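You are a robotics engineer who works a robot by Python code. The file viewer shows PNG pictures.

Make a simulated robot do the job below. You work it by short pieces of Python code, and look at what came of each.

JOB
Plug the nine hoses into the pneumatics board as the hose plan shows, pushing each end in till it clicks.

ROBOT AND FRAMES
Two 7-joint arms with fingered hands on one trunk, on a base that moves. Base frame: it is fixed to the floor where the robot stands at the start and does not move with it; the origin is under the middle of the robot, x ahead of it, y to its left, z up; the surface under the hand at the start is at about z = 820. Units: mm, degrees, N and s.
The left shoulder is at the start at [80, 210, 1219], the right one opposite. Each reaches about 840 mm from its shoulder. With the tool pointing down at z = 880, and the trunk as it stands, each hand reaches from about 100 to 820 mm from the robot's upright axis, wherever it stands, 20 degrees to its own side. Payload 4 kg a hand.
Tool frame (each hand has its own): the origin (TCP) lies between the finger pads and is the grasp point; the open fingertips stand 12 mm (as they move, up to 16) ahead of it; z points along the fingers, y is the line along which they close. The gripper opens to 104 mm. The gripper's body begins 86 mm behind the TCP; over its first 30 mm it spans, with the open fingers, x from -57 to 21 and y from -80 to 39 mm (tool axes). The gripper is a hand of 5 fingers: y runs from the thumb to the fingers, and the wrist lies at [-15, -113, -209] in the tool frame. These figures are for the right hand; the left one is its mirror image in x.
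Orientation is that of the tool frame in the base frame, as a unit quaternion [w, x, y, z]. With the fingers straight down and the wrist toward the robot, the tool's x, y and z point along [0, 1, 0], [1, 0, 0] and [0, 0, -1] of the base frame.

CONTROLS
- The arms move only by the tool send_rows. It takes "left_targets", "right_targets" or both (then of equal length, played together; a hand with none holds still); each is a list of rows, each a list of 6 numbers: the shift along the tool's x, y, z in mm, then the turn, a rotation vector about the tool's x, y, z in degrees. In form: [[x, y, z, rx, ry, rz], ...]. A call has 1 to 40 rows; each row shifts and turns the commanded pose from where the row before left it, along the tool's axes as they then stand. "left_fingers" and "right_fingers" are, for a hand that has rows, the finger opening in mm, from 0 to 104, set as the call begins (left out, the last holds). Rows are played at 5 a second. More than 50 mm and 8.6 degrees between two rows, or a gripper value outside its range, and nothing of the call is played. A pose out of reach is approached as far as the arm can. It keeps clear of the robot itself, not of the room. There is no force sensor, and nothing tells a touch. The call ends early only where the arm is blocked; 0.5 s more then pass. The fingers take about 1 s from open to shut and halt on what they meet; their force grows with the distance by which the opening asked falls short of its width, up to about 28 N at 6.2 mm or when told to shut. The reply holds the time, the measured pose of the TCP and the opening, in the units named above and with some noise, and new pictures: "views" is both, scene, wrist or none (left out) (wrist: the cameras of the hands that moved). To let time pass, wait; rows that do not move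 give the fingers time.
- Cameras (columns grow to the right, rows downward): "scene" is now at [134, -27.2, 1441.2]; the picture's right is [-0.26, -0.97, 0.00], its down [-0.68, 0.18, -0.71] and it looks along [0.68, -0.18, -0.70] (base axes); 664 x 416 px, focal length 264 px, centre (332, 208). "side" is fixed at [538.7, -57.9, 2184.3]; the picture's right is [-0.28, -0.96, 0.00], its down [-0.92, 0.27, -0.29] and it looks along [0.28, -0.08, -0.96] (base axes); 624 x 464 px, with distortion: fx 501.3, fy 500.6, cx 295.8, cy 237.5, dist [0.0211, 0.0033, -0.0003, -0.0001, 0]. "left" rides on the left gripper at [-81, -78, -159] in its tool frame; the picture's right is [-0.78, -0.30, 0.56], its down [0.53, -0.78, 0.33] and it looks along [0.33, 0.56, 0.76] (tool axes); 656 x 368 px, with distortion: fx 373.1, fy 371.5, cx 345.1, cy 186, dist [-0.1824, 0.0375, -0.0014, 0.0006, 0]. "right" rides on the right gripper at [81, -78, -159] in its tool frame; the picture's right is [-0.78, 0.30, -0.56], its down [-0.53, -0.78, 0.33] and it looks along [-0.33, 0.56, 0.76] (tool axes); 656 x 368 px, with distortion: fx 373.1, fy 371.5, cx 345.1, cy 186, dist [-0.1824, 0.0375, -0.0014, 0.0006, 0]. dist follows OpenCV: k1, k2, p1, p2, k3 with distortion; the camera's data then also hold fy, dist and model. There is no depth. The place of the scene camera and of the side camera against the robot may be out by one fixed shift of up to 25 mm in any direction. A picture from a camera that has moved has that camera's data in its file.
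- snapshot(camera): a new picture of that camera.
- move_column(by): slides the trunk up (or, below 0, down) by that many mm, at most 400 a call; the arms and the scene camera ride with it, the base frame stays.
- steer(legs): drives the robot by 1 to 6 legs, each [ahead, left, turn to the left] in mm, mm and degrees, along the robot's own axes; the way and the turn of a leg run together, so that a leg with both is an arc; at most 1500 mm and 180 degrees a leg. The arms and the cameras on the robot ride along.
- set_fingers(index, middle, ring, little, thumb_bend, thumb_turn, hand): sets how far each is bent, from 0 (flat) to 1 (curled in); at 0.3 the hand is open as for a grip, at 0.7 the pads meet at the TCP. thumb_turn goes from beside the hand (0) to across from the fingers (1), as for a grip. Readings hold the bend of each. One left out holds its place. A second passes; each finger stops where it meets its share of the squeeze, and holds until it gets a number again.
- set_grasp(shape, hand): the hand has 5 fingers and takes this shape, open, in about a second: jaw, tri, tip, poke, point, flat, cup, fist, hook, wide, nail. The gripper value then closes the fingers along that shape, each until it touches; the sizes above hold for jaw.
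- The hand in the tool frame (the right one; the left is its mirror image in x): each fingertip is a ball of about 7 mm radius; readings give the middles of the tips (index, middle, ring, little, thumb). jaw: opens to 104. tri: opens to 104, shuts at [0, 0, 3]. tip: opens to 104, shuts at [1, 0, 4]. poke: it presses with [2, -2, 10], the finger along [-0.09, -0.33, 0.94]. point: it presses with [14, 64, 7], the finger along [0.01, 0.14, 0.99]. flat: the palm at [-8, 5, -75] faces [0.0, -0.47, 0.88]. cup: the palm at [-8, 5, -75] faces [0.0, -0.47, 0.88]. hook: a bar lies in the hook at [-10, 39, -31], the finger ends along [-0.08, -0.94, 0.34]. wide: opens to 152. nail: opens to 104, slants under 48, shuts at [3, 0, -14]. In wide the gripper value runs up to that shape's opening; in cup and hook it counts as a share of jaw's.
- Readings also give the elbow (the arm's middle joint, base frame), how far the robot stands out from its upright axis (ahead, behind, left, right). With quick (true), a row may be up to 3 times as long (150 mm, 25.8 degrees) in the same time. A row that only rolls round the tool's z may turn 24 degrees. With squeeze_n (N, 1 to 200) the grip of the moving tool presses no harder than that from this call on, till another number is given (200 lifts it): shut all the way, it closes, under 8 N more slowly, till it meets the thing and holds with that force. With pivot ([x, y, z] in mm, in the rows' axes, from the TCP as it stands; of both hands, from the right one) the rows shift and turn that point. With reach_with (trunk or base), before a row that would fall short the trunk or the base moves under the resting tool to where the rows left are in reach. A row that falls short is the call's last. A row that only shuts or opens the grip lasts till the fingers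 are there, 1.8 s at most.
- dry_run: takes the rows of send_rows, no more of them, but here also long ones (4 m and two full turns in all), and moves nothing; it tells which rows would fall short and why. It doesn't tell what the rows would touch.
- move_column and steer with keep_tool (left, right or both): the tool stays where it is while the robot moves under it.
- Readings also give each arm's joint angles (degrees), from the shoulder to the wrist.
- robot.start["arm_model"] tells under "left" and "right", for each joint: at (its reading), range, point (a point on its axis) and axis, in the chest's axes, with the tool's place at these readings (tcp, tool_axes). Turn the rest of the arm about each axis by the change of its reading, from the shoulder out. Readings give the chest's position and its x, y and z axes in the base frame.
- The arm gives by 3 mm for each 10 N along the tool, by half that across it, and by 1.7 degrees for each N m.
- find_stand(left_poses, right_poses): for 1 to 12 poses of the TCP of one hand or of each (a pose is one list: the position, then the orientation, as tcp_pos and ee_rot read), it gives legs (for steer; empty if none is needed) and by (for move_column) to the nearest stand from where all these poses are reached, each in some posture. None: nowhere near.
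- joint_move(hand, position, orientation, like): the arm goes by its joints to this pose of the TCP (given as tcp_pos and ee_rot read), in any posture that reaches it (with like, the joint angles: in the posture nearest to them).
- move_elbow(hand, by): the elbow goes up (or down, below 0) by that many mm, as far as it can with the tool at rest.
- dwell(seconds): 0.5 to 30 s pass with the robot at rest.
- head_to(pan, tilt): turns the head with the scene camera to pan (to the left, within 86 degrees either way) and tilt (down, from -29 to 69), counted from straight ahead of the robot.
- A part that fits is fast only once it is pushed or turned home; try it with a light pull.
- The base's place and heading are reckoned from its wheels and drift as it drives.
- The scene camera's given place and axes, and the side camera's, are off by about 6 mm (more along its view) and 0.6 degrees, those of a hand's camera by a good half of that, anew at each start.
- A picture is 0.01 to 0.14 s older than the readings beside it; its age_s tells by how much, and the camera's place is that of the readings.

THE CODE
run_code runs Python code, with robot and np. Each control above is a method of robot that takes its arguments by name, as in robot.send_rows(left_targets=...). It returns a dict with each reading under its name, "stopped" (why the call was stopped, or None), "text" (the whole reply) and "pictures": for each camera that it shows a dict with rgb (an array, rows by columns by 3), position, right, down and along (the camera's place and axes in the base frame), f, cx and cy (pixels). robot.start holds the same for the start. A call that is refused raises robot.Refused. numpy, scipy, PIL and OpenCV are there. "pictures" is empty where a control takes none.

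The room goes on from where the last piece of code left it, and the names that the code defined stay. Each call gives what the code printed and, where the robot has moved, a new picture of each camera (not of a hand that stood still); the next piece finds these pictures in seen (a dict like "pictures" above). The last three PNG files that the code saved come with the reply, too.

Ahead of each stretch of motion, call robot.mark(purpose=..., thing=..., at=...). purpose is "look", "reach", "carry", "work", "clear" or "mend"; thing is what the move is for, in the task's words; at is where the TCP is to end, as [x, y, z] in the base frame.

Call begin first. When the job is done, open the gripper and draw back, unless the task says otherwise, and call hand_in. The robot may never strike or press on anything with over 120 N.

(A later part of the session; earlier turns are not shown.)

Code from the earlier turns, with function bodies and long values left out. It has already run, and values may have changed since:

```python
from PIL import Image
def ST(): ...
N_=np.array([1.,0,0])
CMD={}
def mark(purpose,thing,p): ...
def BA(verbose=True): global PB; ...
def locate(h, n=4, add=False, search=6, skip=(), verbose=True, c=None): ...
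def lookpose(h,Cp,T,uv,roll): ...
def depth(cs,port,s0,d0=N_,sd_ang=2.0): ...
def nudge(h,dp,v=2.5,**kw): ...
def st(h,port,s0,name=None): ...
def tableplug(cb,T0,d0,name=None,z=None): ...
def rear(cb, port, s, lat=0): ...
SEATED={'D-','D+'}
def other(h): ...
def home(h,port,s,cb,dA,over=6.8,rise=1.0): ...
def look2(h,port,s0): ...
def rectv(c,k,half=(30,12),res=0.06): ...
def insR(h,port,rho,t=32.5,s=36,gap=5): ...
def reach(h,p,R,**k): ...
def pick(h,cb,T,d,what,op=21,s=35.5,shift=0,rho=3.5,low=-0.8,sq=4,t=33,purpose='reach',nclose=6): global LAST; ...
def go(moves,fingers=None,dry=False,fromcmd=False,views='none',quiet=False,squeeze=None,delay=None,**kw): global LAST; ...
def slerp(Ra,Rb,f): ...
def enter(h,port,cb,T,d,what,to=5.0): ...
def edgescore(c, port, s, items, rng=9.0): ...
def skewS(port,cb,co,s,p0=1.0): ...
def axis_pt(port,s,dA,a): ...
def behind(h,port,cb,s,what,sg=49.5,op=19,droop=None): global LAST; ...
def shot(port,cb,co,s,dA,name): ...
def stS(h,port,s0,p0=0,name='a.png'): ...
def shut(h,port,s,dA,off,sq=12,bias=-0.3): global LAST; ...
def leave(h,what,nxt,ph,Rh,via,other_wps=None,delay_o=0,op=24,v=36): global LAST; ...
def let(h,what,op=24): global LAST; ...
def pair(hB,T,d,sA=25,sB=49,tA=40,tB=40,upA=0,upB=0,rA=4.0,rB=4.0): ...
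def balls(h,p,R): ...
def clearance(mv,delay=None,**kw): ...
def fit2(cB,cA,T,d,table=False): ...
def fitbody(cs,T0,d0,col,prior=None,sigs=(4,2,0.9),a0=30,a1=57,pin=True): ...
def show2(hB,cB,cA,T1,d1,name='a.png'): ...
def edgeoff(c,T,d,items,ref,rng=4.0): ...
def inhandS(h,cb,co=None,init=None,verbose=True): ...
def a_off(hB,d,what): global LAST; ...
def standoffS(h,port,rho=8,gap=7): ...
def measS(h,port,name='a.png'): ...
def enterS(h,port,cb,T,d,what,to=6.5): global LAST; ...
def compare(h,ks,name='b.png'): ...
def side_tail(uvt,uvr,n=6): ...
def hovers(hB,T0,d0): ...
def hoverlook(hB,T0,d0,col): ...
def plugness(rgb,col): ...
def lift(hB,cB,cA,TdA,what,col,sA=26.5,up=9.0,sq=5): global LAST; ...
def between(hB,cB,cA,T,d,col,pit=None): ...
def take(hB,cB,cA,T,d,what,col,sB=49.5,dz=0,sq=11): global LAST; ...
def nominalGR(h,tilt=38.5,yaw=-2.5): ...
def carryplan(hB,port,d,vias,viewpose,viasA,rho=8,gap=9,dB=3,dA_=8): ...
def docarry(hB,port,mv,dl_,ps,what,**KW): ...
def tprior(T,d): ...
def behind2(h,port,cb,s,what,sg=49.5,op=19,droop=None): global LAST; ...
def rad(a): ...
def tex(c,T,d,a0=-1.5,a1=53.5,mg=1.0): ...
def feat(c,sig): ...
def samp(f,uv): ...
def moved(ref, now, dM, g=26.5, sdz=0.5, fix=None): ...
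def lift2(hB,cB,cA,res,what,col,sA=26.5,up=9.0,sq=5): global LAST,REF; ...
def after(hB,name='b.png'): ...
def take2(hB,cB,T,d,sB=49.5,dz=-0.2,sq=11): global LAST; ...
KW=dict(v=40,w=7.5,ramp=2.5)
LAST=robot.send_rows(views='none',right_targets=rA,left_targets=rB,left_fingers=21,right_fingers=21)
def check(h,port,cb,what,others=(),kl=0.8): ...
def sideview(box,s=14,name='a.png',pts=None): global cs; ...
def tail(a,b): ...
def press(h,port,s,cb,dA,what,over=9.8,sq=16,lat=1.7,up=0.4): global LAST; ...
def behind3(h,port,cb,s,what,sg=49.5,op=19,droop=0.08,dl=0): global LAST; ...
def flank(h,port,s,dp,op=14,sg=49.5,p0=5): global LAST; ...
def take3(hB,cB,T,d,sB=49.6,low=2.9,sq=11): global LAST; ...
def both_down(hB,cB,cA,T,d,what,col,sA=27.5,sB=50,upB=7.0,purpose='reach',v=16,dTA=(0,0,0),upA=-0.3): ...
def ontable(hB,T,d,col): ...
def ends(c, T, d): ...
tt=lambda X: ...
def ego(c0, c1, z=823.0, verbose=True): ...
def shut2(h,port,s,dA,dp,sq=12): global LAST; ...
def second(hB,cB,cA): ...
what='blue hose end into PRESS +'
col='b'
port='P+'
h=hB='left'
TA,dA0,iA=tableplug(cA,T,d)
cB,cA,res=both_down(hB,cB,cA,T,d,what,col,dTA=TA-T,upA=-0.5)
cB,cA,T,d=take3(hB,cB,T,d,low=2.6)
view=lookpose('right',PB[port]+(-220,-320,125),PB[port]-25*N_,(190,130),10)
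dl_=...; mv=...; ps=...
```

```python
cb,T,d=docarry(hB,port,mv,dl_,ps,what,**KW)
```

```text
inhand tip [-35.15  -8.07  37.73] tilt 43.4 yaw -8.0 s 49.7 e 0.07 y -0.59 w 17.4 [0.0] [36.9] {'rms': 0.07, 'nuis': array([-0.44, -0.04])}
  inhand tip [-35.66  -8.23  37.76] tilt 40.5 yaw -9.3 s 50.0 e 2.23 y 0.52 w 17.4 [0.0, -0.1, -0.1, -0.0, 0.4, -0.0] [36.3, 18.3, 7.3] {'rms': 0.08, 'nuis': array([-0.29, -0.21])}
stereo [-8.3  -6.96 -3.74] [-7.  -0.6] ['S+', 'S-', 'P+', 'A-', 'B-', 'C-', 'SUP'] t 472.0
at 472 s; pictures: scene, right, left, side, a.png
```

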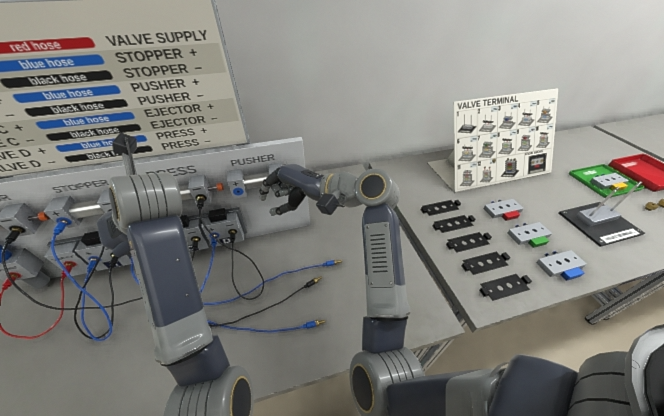

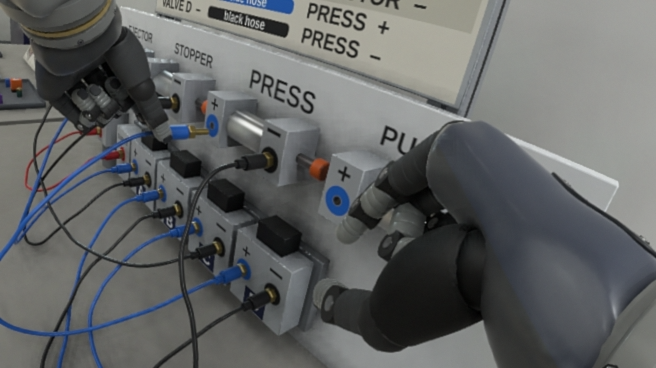

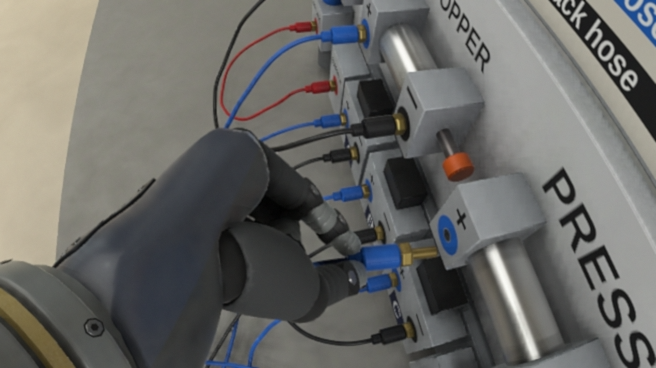

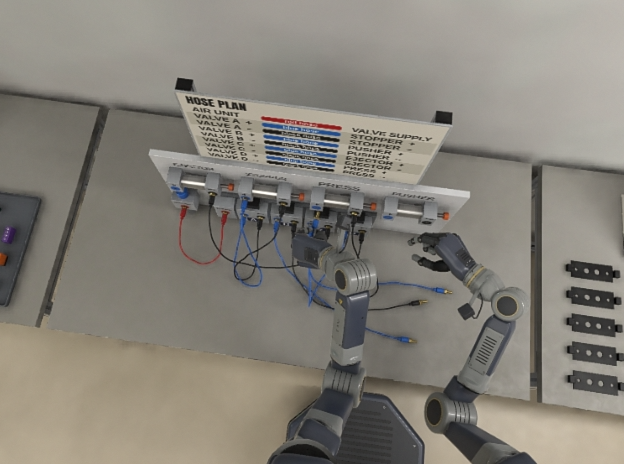

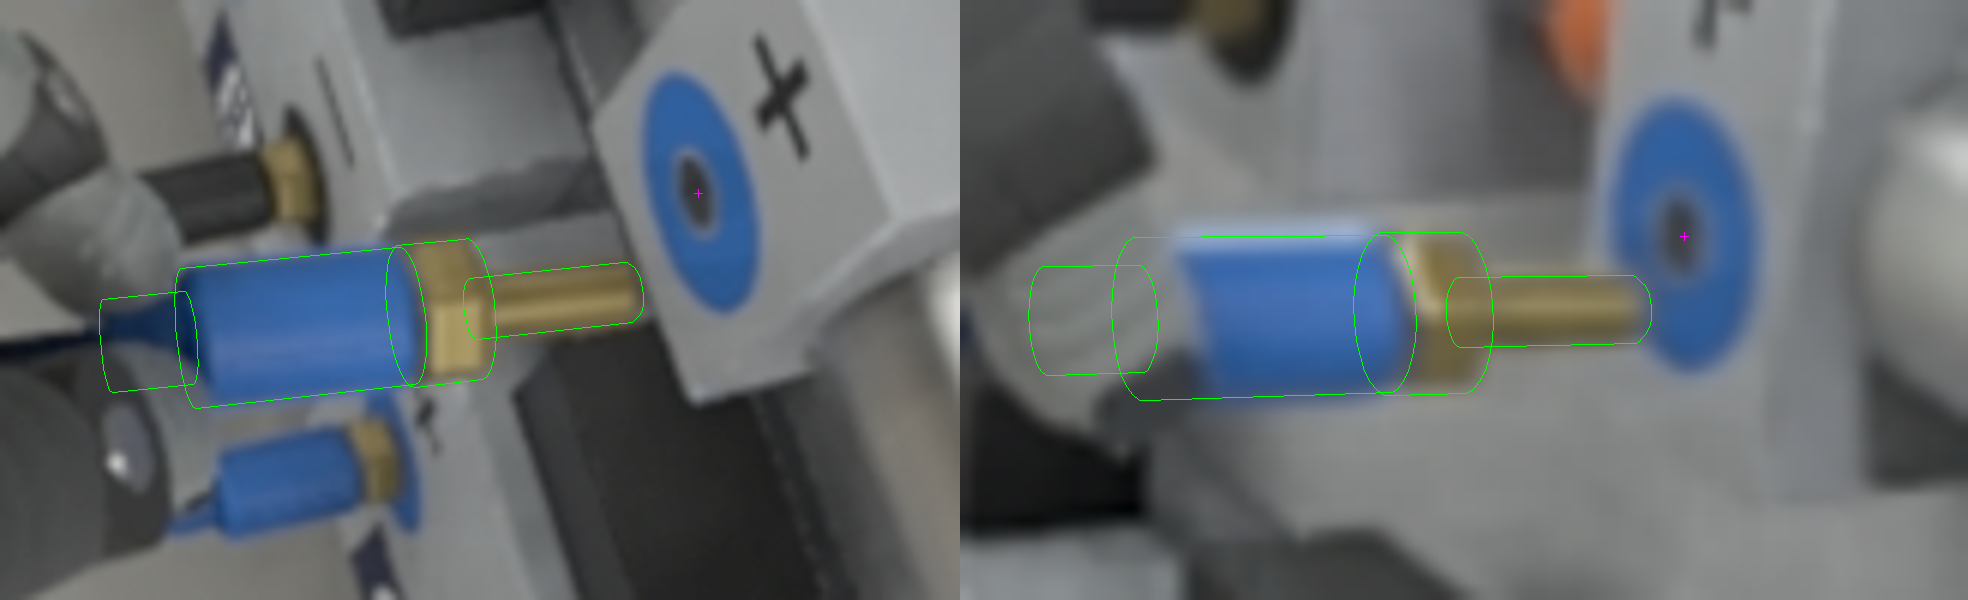

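```python
s,cb,dA=enterS(h,port,cb,T,d,what,to=10.0)
```

```text
inhand tip [-35.43  -8.02  37.68] tilt 41.1 yaw -8.7 s 49.8 e 1.82 y 0.15 w 17.4 [-0.0, -0.1, -0.1, 0.0, 0.1, 0.5] [40.8, 17.8, 10.6] {'rms': 0.087, 'nuis': array([-0.21, -0.39])}
stereo [-3.62  1.15 -0.17] [ 0.4 -1. ] ['S+', 'S-', 'P+', 'A-', 'C-', 'SUP'] t 473.4
depth 8.27 relief l (-0.3, 8.6) lag [-0.87  0.69  1.24] rot [ 0.09 -0.28  0.06] pinch [-40.62   1.41   2.8 ] idx [-1.4, 8.6, 5.3] th [2.6, -8.2, 3.3] t 475.3
skewS [-1.8  0.1] [(np.float64(1.25), 48.0), (np.float64(0.4), 19.5)]
  grip s 48.9 off axis [0.03 2.88] gap 17.4
at 476 s; pictures: scene, left, side, b.png, a.png
```

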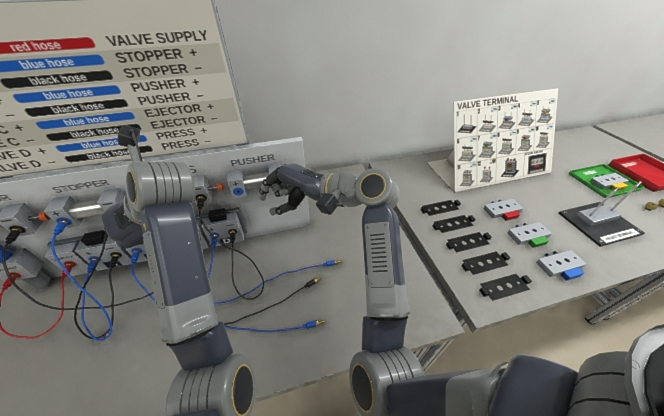

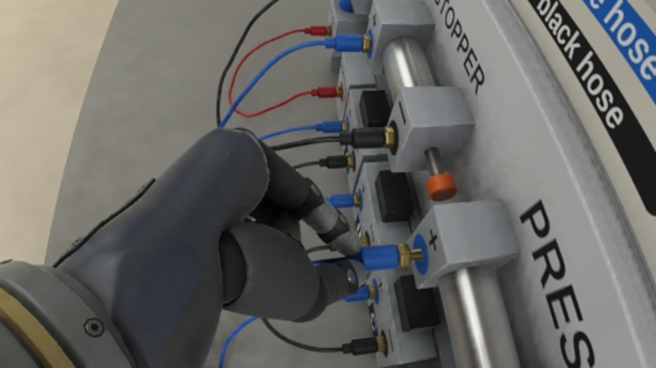

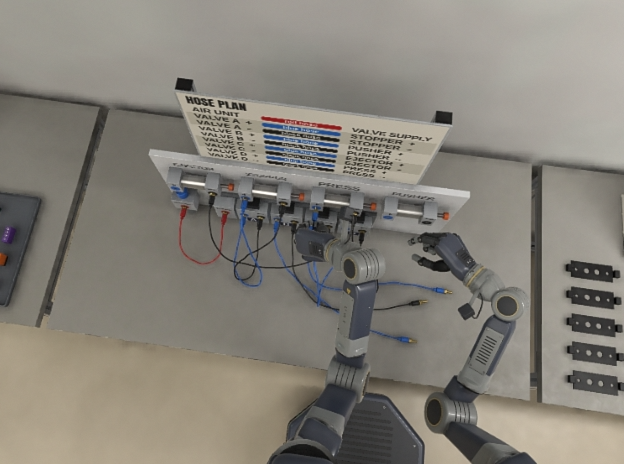

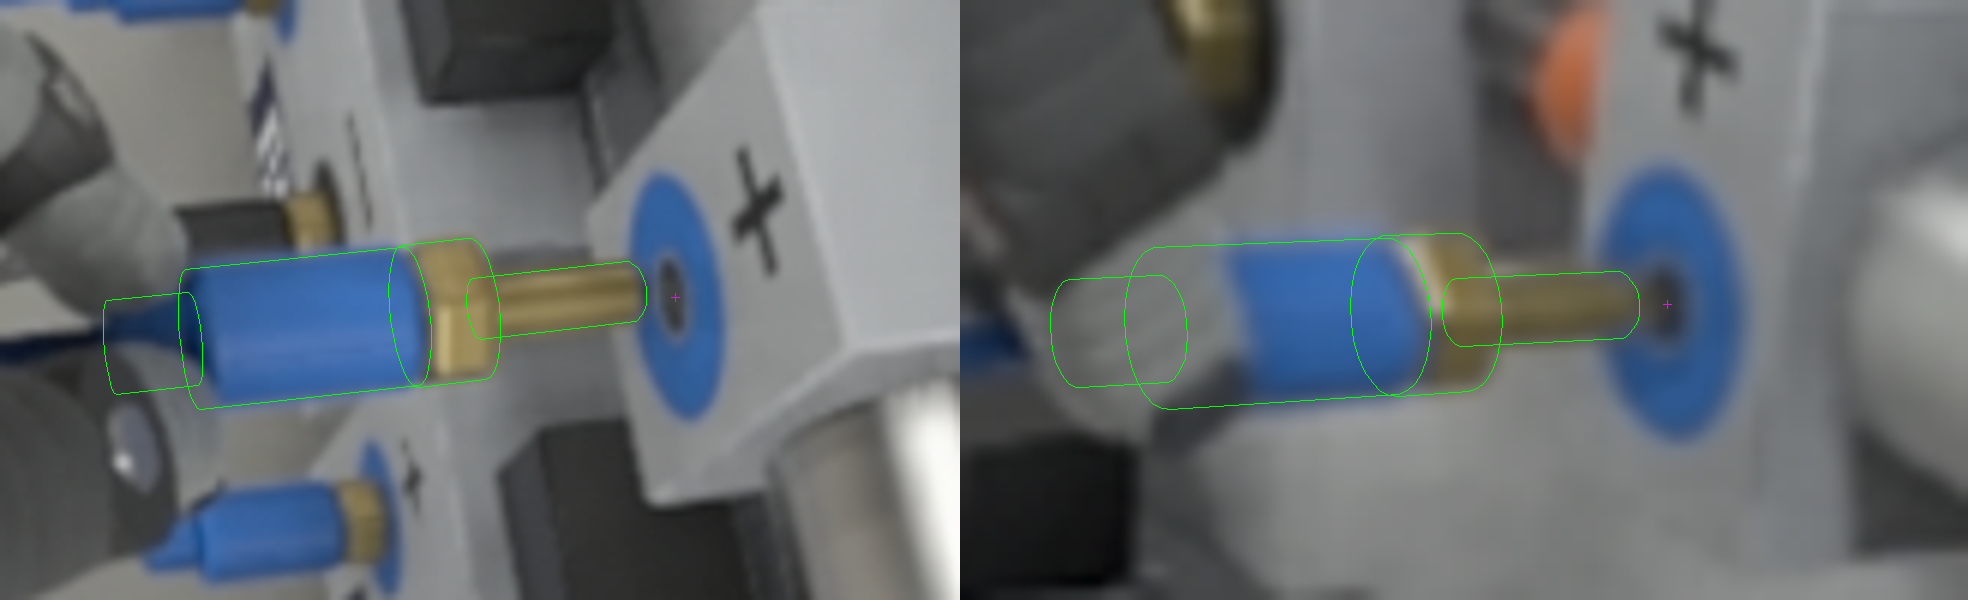

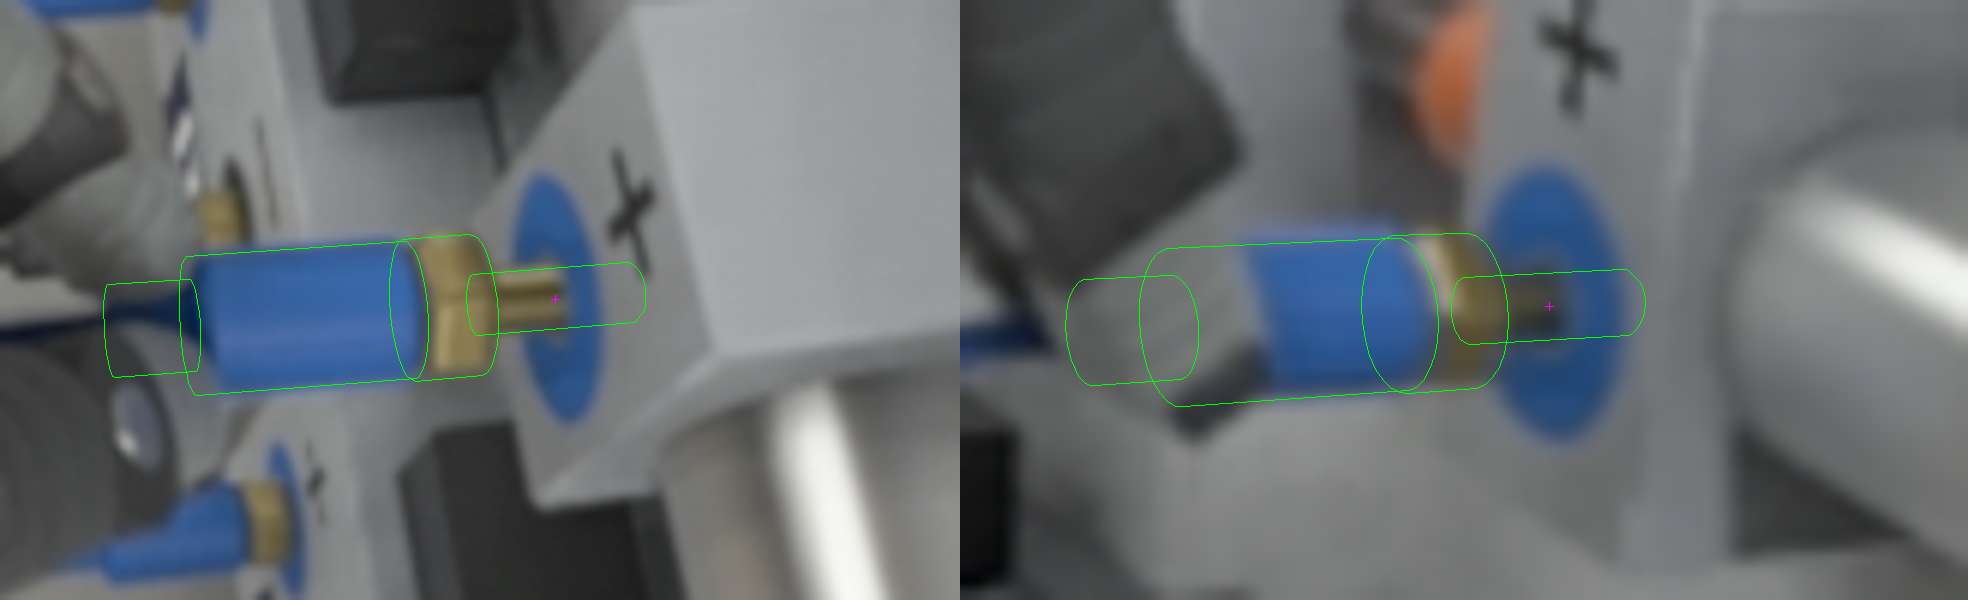

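```python
mark('work','take '+what+' behind its shoulder',CMD[h][0]+[-1.3,-1,-4.6])
s,cb,dA,off=flank(h,port,s,[-1.6,-1.0,-4.6],p0=3.3)
```

```text
skewS [-0.9  3.6] [(np.float64(-0.15), 56.5), (np.float64(-2.25), 12.4)]
depth 8.2 pinch [-40.65  -0.44   0.02] off [-0.57  1.14 -2.83] lag [ 0.21 -0.16  1.12] (array([-1.  , -0.15,  3.15]), array([-0.01,  1.  ,  0.05]), np.float64(28.33054888278729))
at 478 s; pictures: scene, left, side, b.png
```

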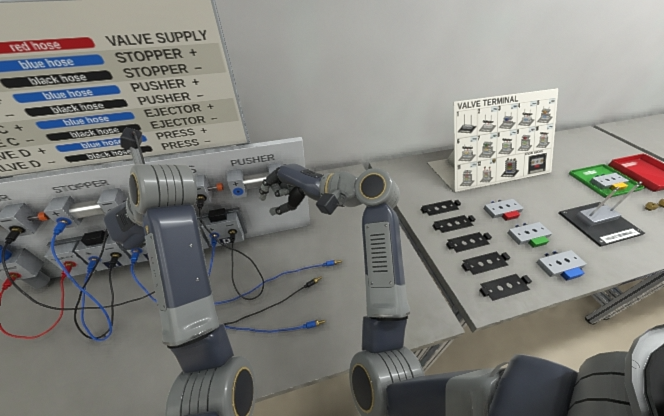

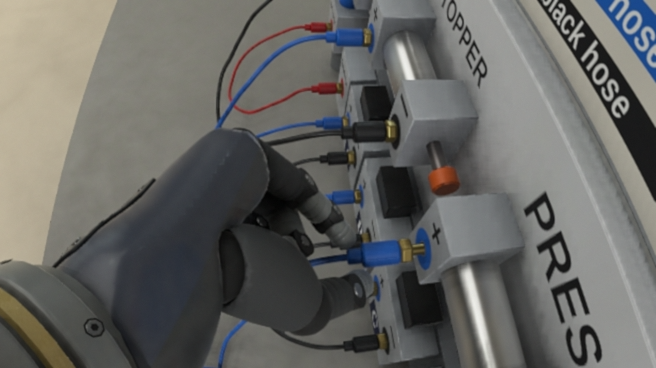

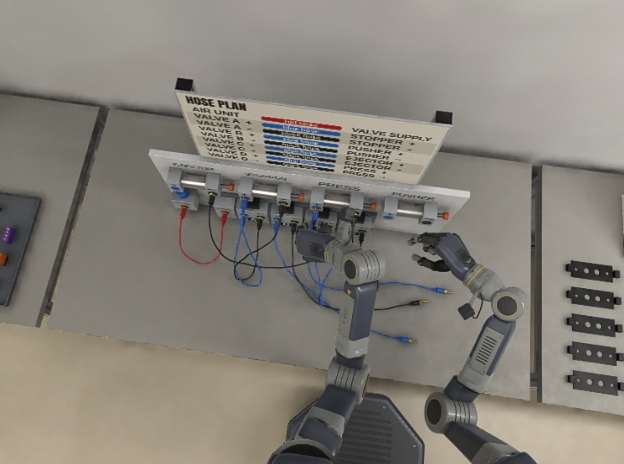

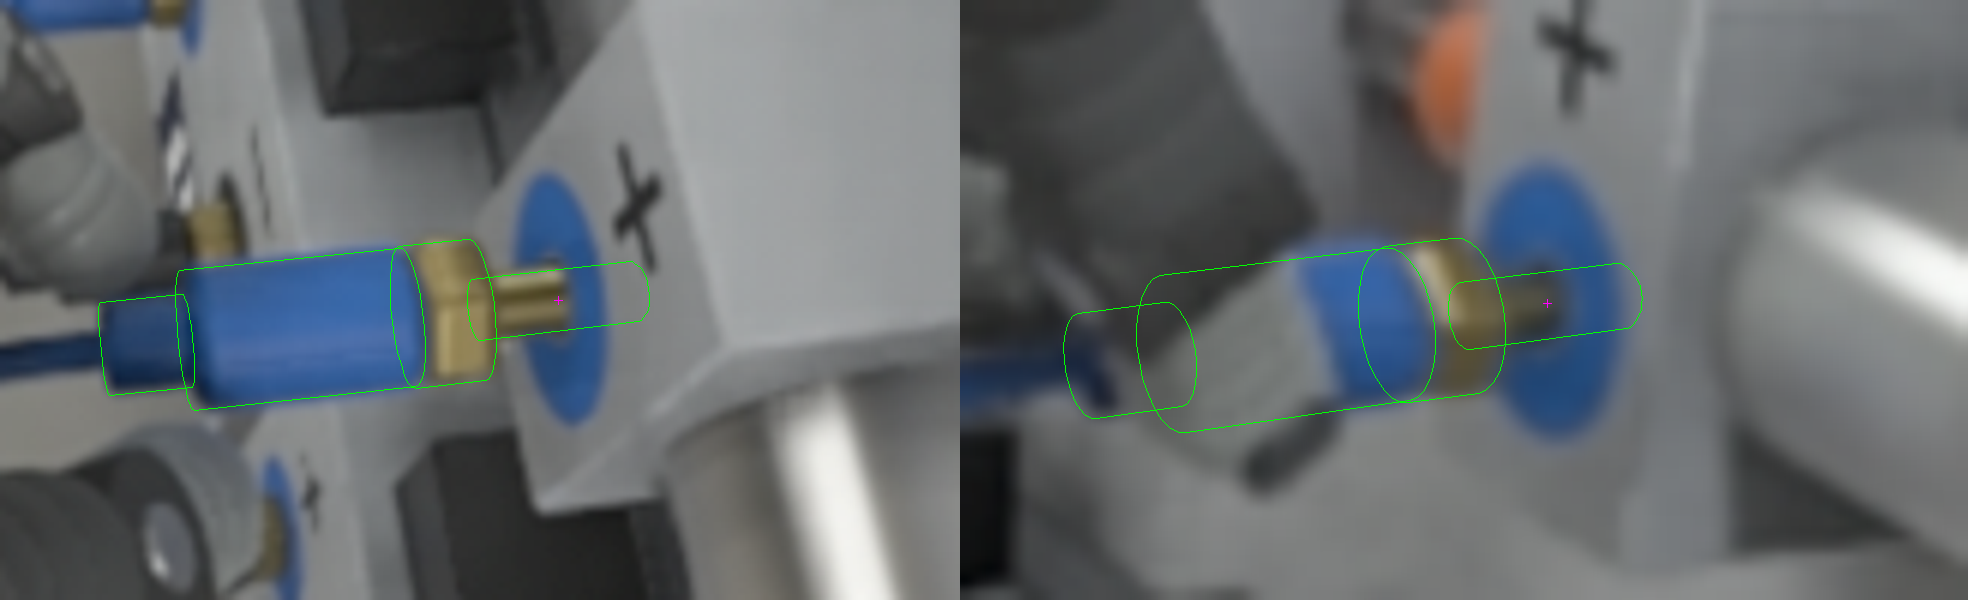

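```python
s,cb,dA=shut2(h,port,s,dA,[-0.5,1.1,-1.25])
```

```text
depth 7.82 relief l (1.75, 8.3) lag [0.09 0.01 0.2 ] rot [ 0.05 -0.32  0.  ] pinch [-41.67   0.86  -3.28] idx [-0.9, 10.2, 4.3] th [0.9, -10.0, 3.2] t 479.2
skewS [-1.2  4. ] [(np.float64(-0.0), 51.1), (np.float64(-2.45), 14.3)]
  grip s 49.5 off axis [-0.09 -0.14] gap 20.3
at 479 s; pictures: scene, left, side, a.png
```

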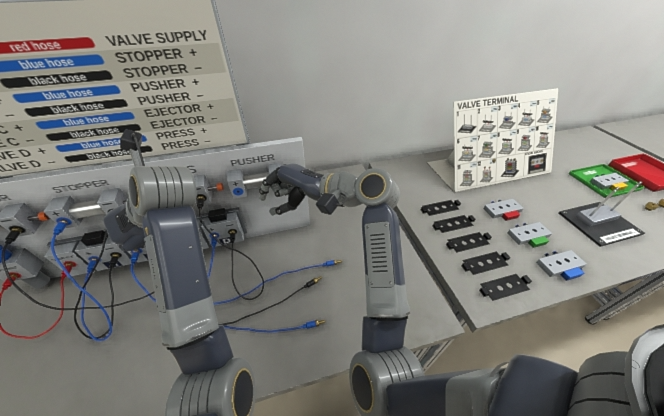

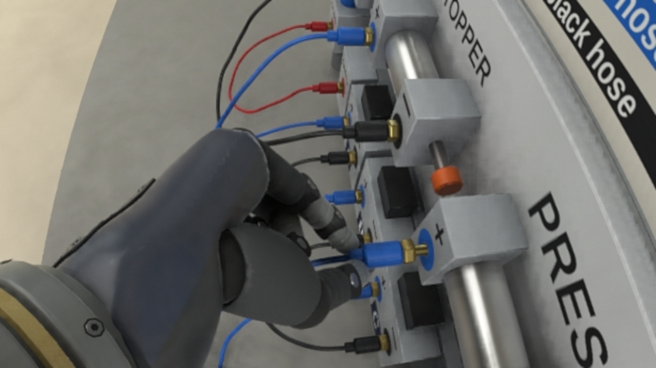

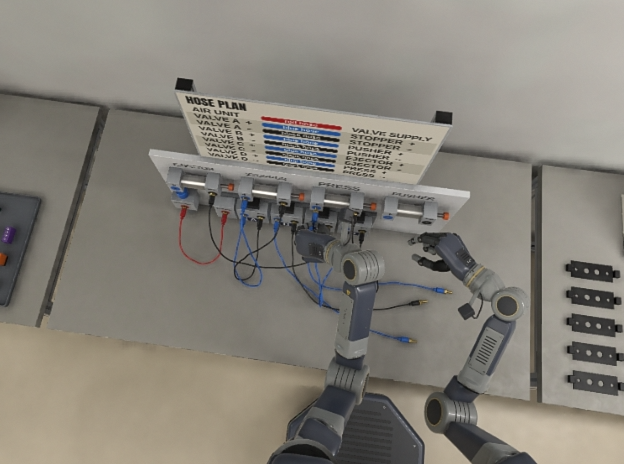

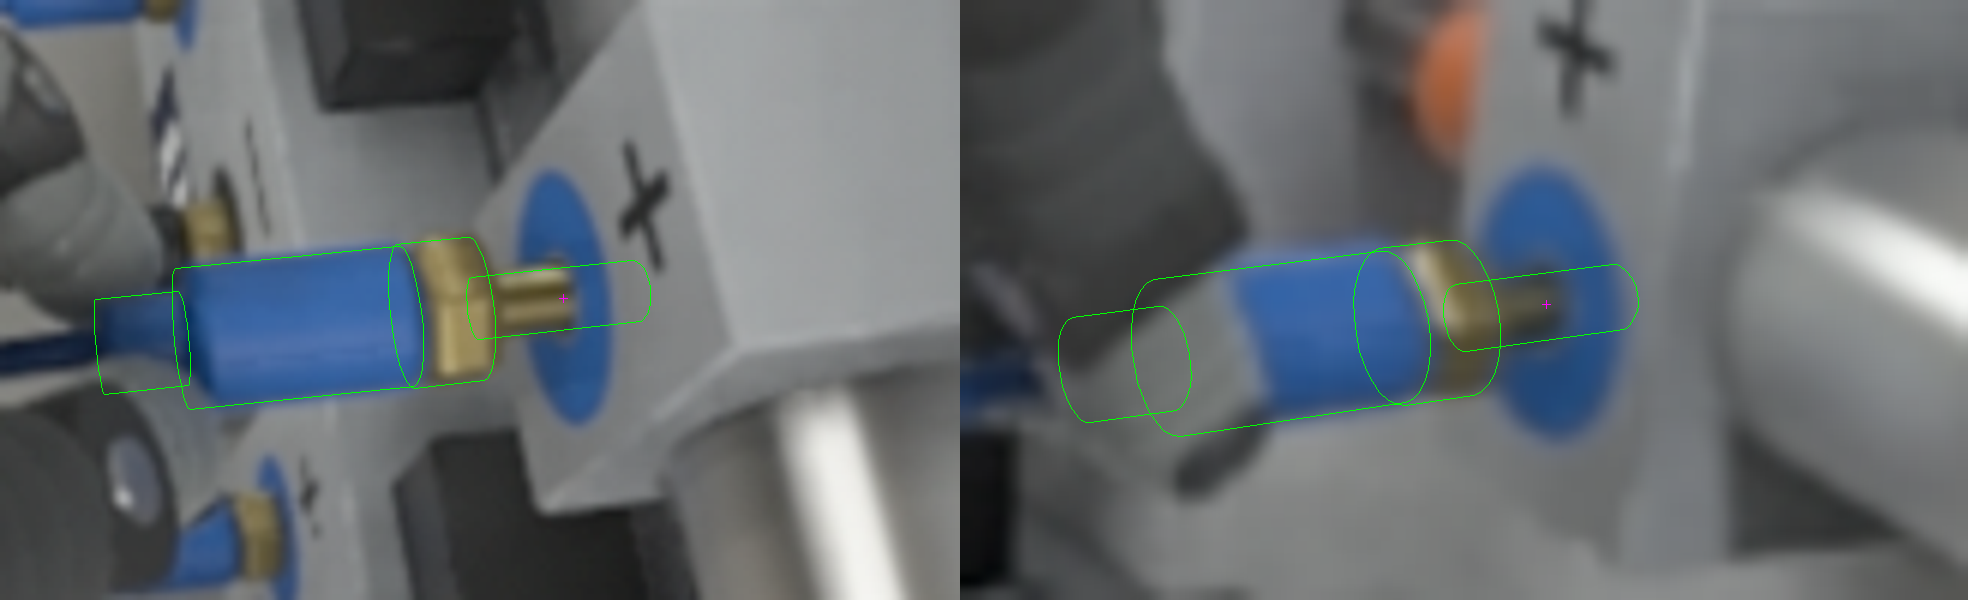

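```python
print(h,port,what,LAST['t'],SEATED)
s,cb,dA=stS(h,port,7.8,4.0)
```

```text
left P+ blue hose end into PRESS + 479.2 {'C-', 'B+', 'A+', 'S-', 'S+', 'SUP', 'P-', 'E-', 'A-', 'C+', 'D-', 'B-', 'AIR', 'D+'}
depth 7.81 relief l (1.85, 8.5) lag [ 0.06 -0.01  0.25] rot [ 0.07 -0.33 -0.  ] pinch [-41.69   0.84  -3.23] idx [-0.9, 10.2, 4.3] th [0.9, -10.0, 3.2] t 479.2
skewS [-1.2  3.9] [(np.float64(-0.0), 53.1), (np.float64(-2.4), 14.1)]
  grip s 49.5 off axis [-0.09 -0.15] gap 20.3
at 479 s; pictures: a.png
```

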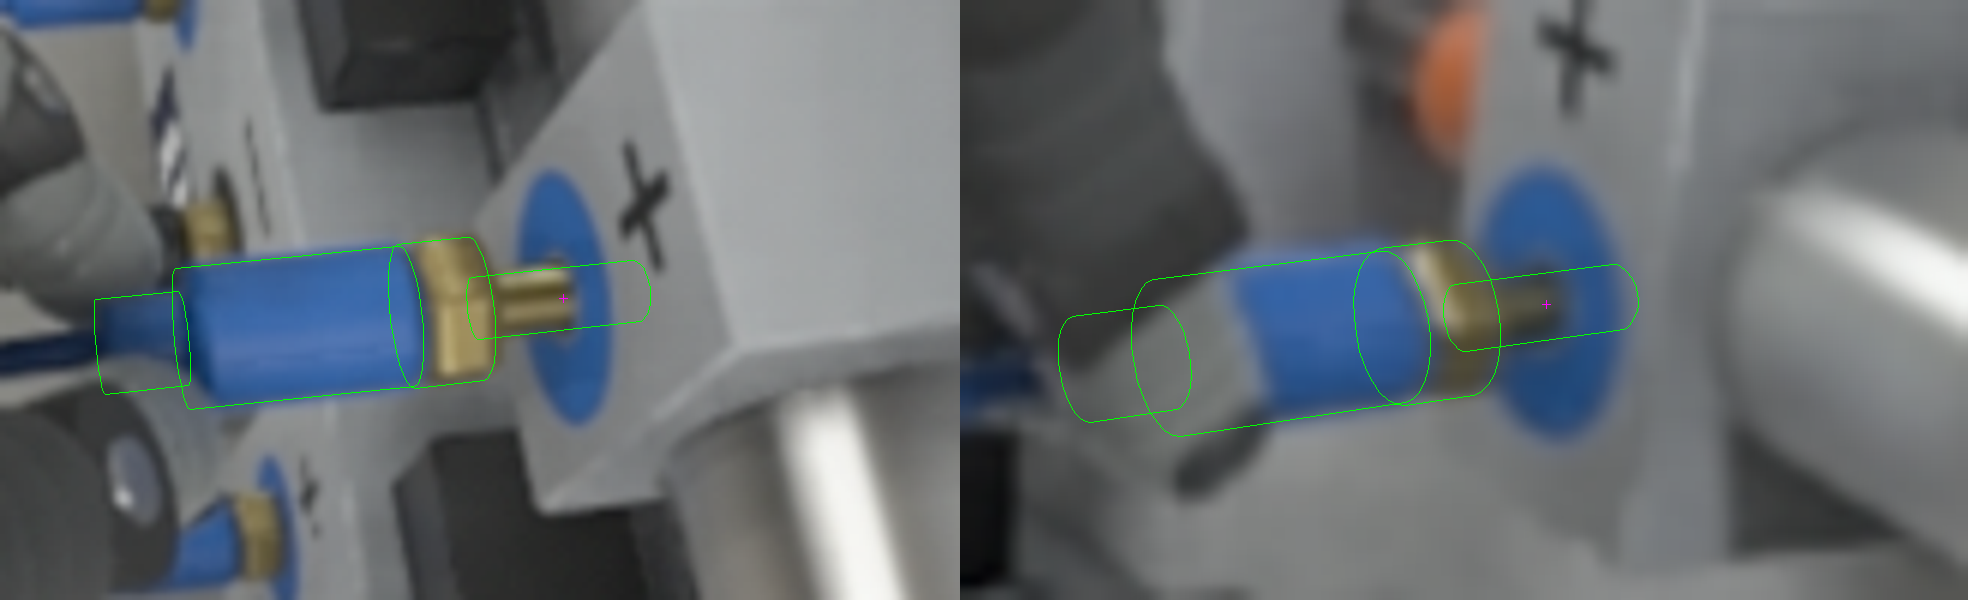

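```python
s,cb,dA=press(h,port,s,cb,dA,what,lat=3.4,up=0.4)
```

```text
depth 15.40 relief l (-1.75, 8.7) lag [-7.33  2.66  2.32] rot [ 0.07 -0.01  0.7 ] pinch [-32.07   0.85   2.54] idx [-1.0, 10.4, 2.6] th [4.4, -6.1, 0.7] t 481.1
skewS [-1.1  0.8] [(np.float64(0.55), 41.5), (np.float64(-0.25), 18.1)]
  grip s 47.5 off axis [0.1  3.09] gap 17.5
  rear [15.4, 14.2]
at 481 s; pictures: scene, left, side, a.png
```

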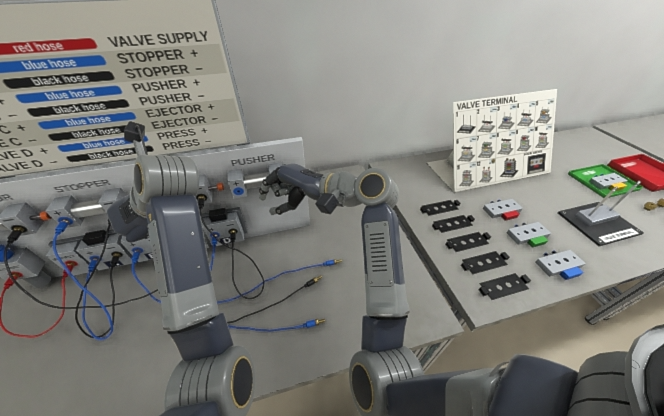

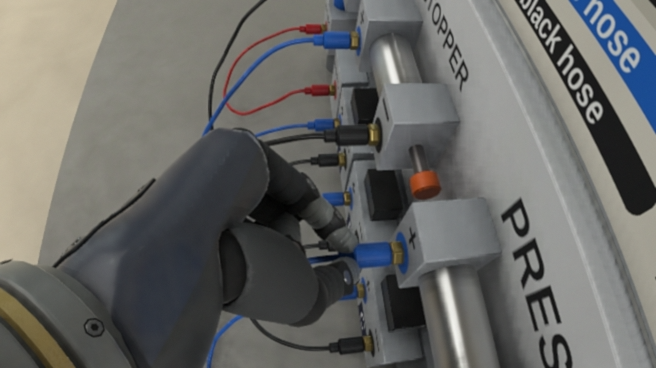

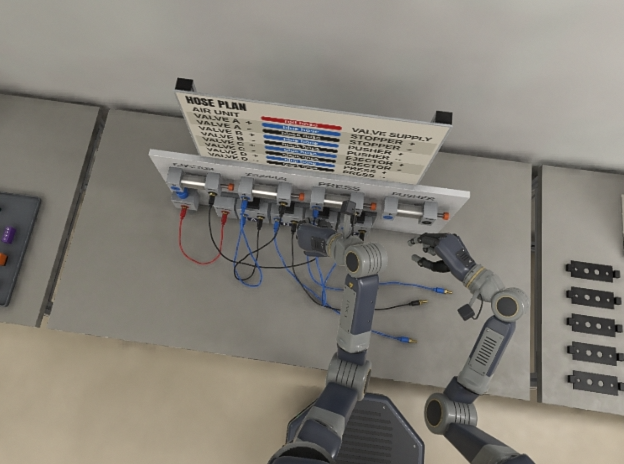

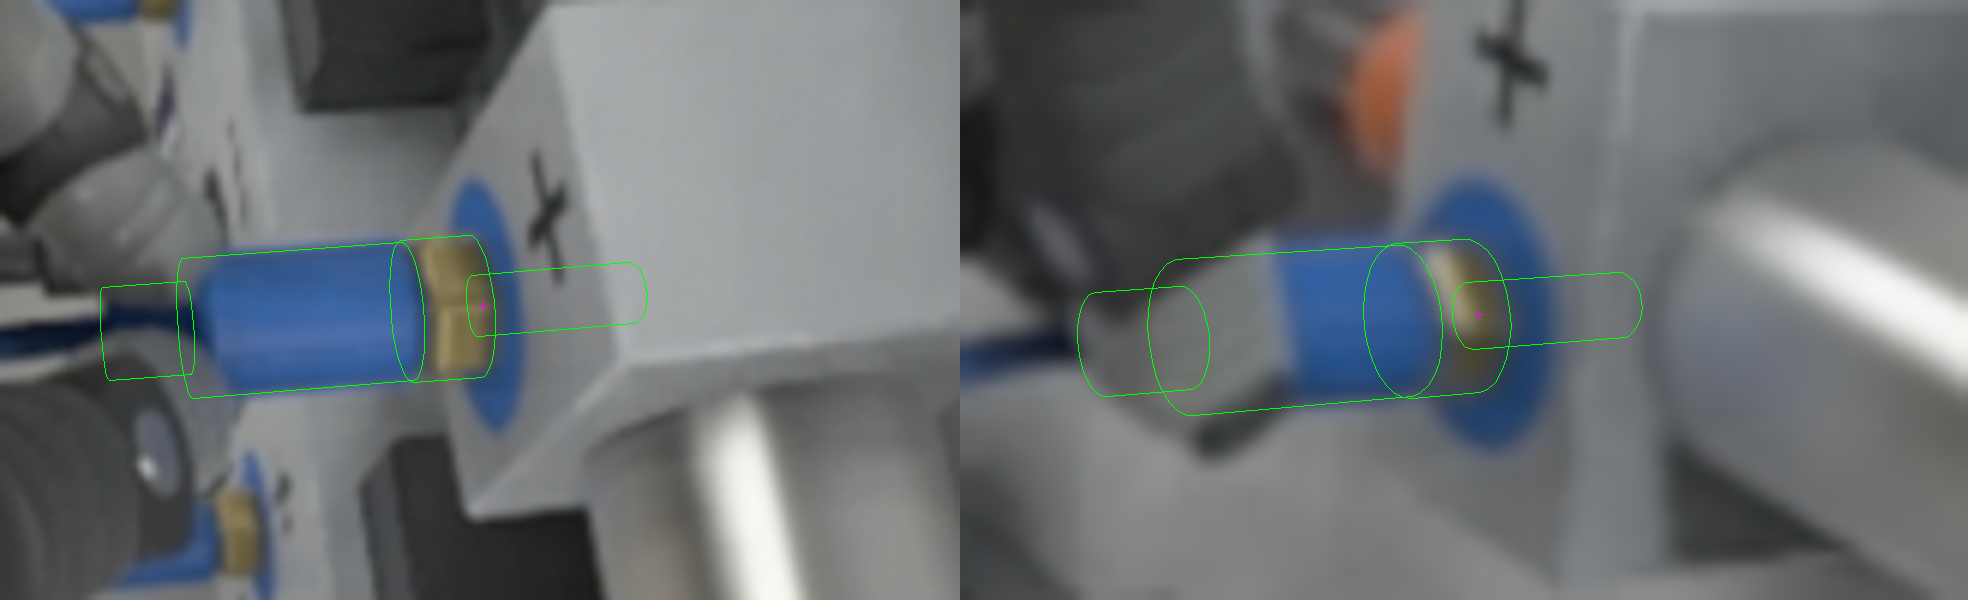

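```python
def check(h,port,cb,what,others=(),kl=0.8,kz=0.5):
    lag=cb['p']-CMD[h][0]; dp=lag*[1,kl,kz]+[-5.5,0,0]
    mark('work','light pull on '+what,CMD[h][0]+dp)
    nudge(h,dp,v=5,quiet=True); s,cb=st(h,port,15.5); cb=locate(h,n=8,verbose=False); ks=[port]+list(others); out={}
    for k in ks:
        s_,d_,a_=depth([cb],k,15.5,sd_ang=0.3); out[k]=s_; print('  ',k,round(s_,2),rear(cb,k,15.8))
    Image.fromarray(np.vstack([rectv(cb,k) for k in ks])).save('b.png')
    return out[port],cb
s,cb=check(h,port,cb,what,['S-','S+'],kl=0.8,kz=0.0)
sideview((270,215,470,360),s=9)
```

```text
depth 15.17 relief l (0.05, 7.1) lag [2.02 0.12 0.86] rot [ 0.1  -0.45 -0.  ] pinch [-33.41  -0.36   1.71] idx [-2.4, 8.4, 3.4] th [2.2, -6.5, 1.7] t 482.2
   P+ 15.17 [13.0, 17.4]
   S- 15.44 [15.6, 16.0]
   S+ 15.65 [15.5, 16.1]
at 482 s; pictures: scene, left, side, b.png, a.png
```

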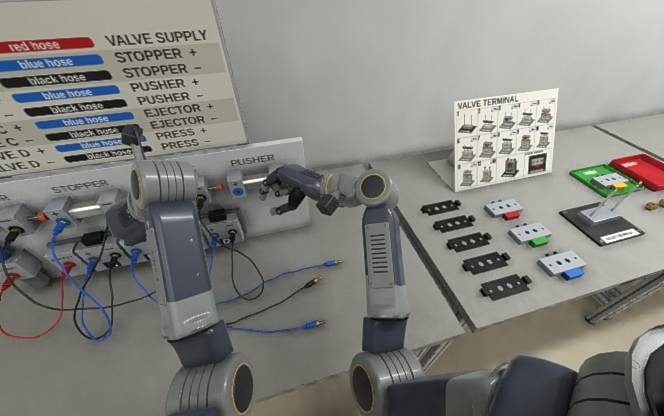

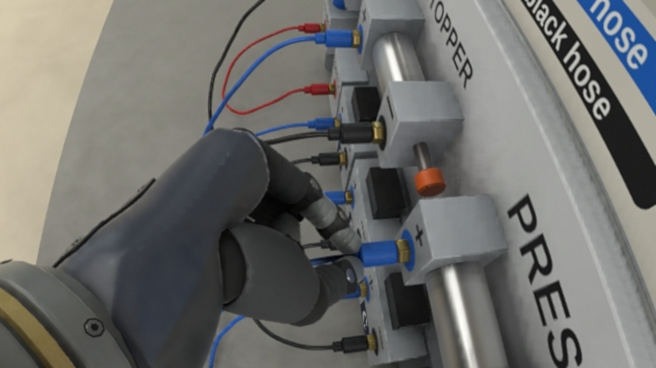

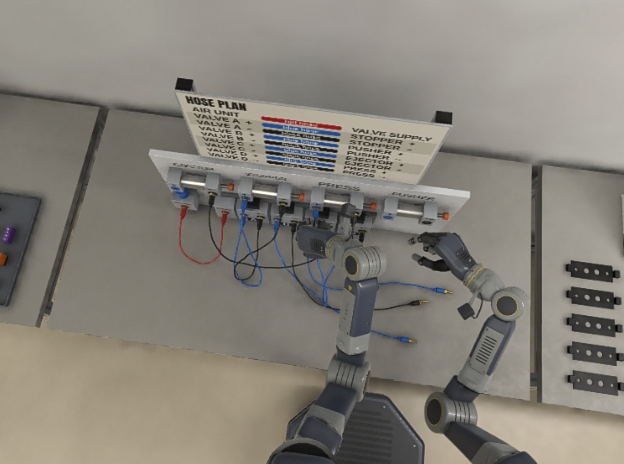

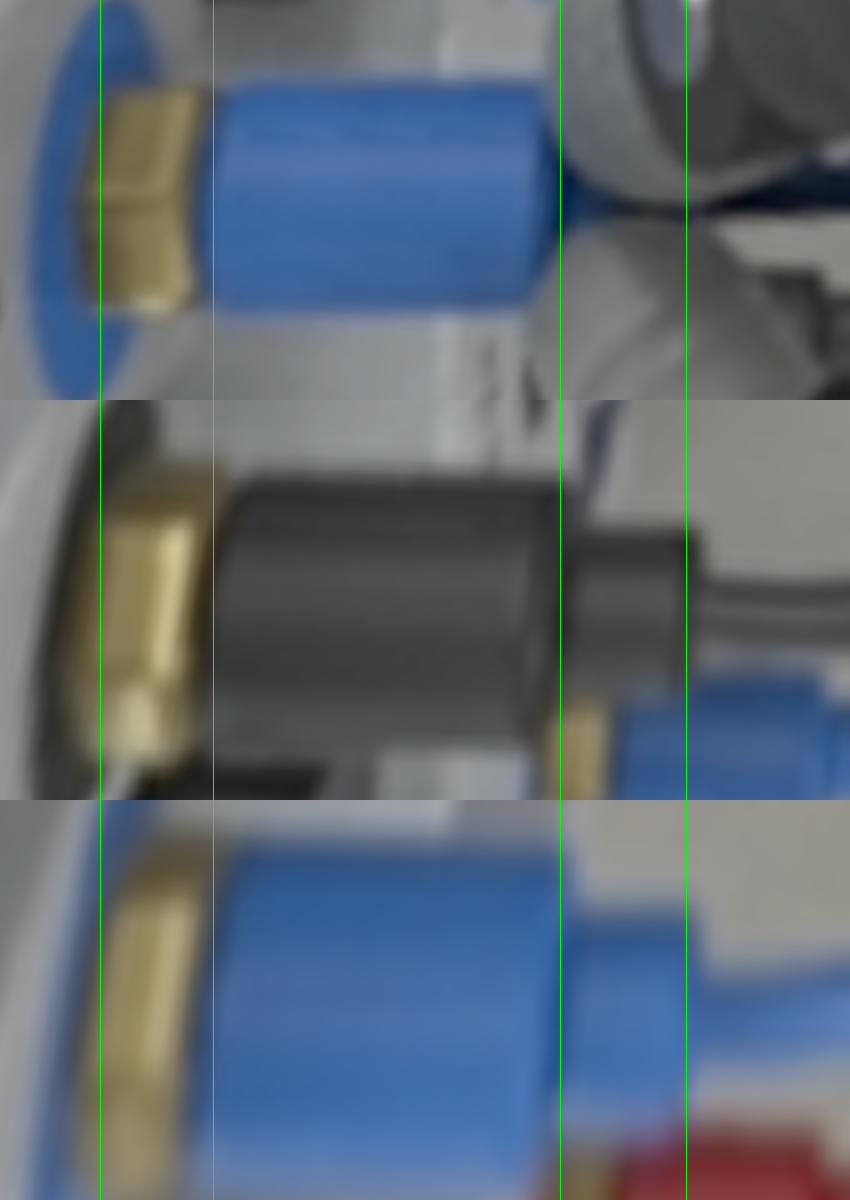

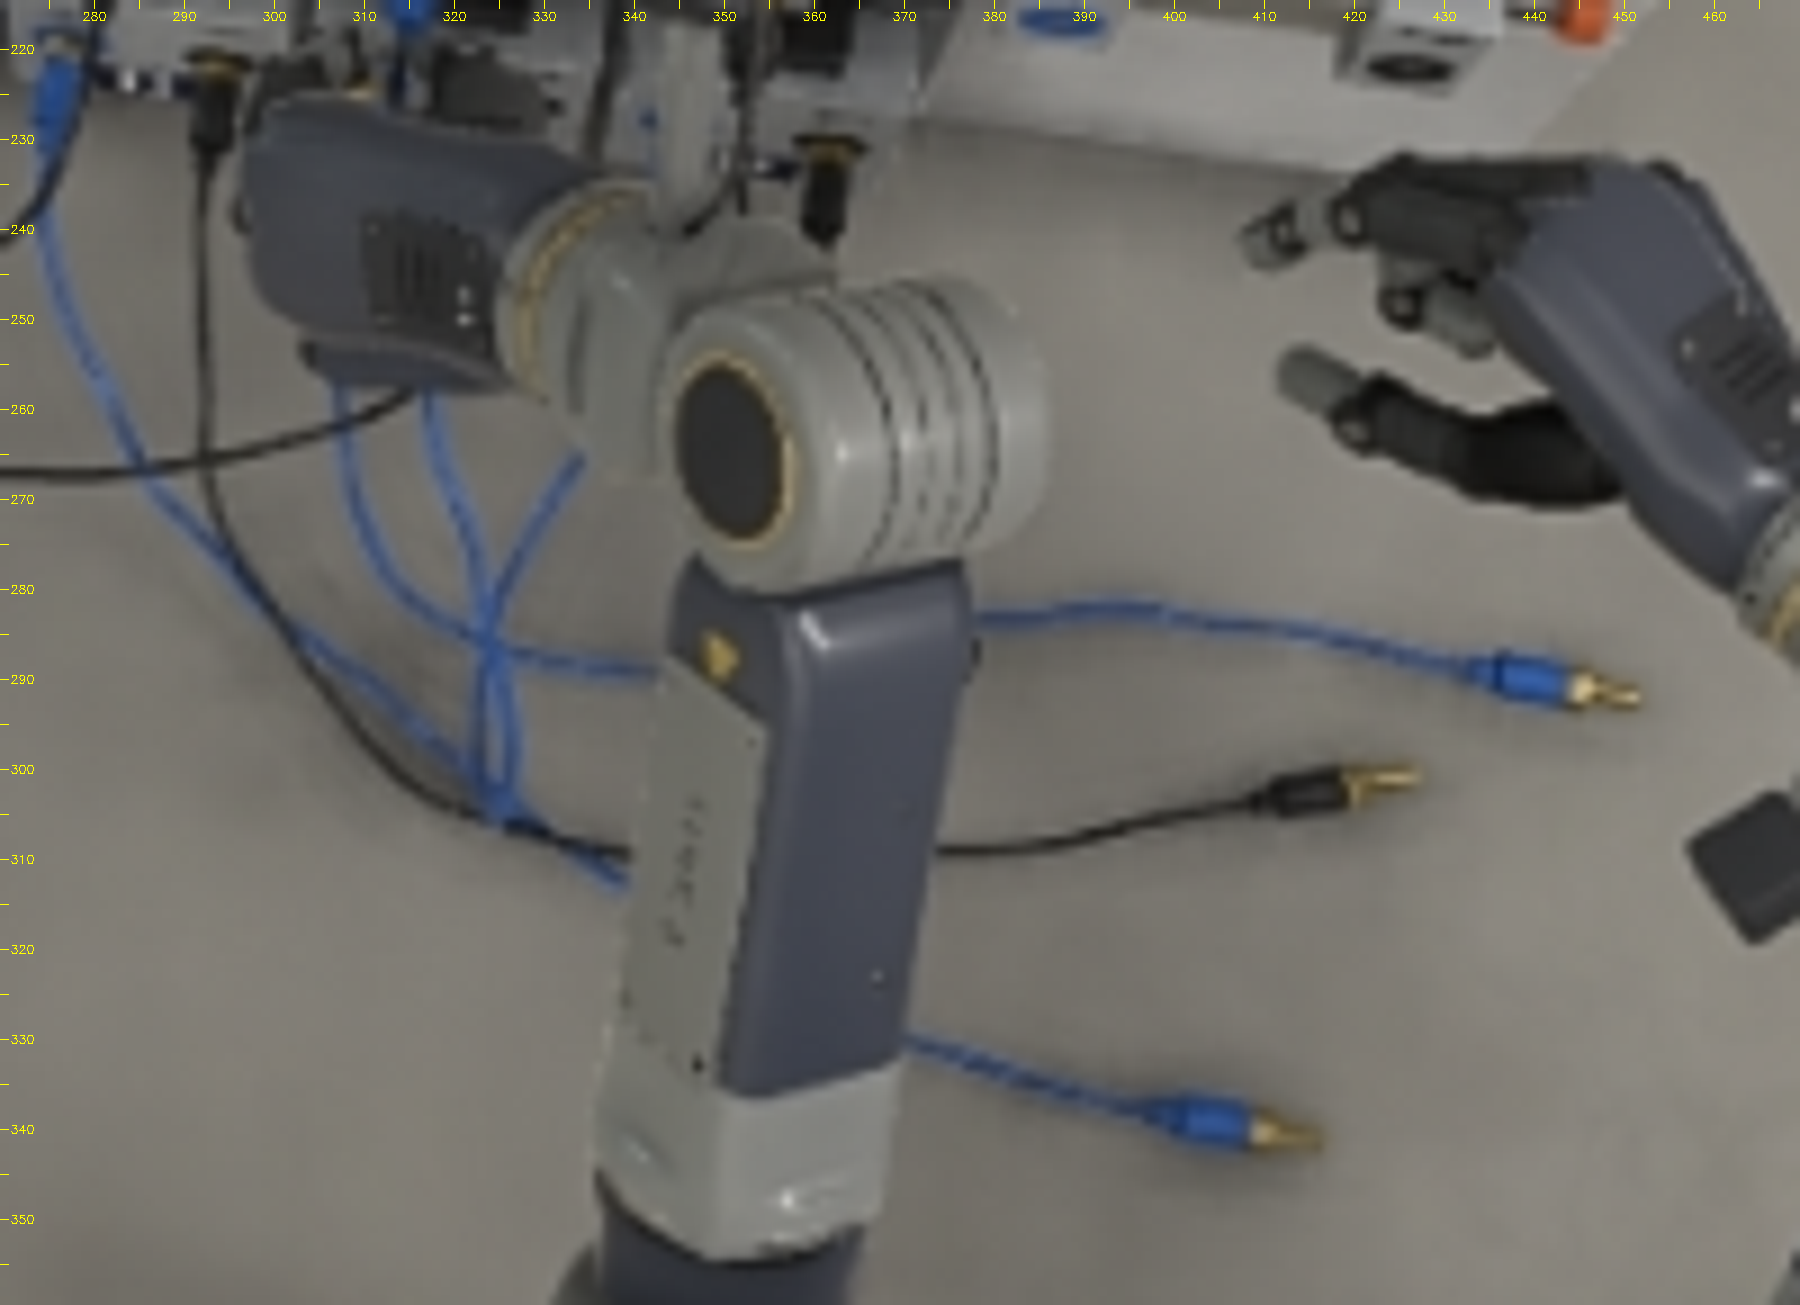

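```python
T0,d0=tail((452,292),(432.5,288.8)); T0=T0-1.5*d0+[-1,0,0]
hB='left'; (hA_,RA),(hB_,RB)=hovers(hB,T0,d0); hA_=hA_+[0,0,-6]; hB_=hB_+[0,0,-3]
port='P+'; let('left',what,op=21)
p,R=CMD['left']; pR,RR_=CMD['right']
mv={'right':[(np.array([845,-130,1005.]),slerp(RR_,RA,0.5)),(hA_+[0,0,30],RA),(hA_,RA)],
    'left':[(np.array([815,100,1075.]),slerp(R,RB,0.35)),(np.array([810,-45,985.]),slerp(R,RB,0.9)),(hB_+[-4,22,26],RB),(hB_,RB)]}
for hh in mv: print(hh,[reach(hh,*w) for w in mv[hh]])
kw=dict(fromcmd=True,v=38,w=7.5); clearance(mv,v=38,w=7.5)
tx=go(mv,dry=True,**kw); assert tx.startswith('every row'),tx
what='blue hose end into EJECTOR +'; col='b'; port='E+'; h=hB='left'
mark('reach',what,hB_)
go(mv,quiet=True,fingers={'left':21,'right':21},**kw)
cB,cA,T,d=hoverlook(hB,T0,d0,col)
```

```text
[ 836.73 -203.45  827.7 ] -91.3 53.4
right [46, 39, 43]
left [29, 34, 52, 58]
rows 18 hand gap [151, 153, 161, 177, 198, 222, 240, 237, 229, 218, 202, 187, 172, 150, 120, 88, 55, 34, 24] 
  board gap [23, 25, 30, 39, 47, 54, 61, 64, 66, 66, 66, 66, 66, 66, 66, 66, 66, 66, 66]
[ 835.61 -202.    827.7 ] -92.0 {'rms': 0.083, 'nuis': array([-0.26, -0.17])} [] ['C-', 'D-']
at 489 s; pictures: scene, right, left, side, a.png
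```

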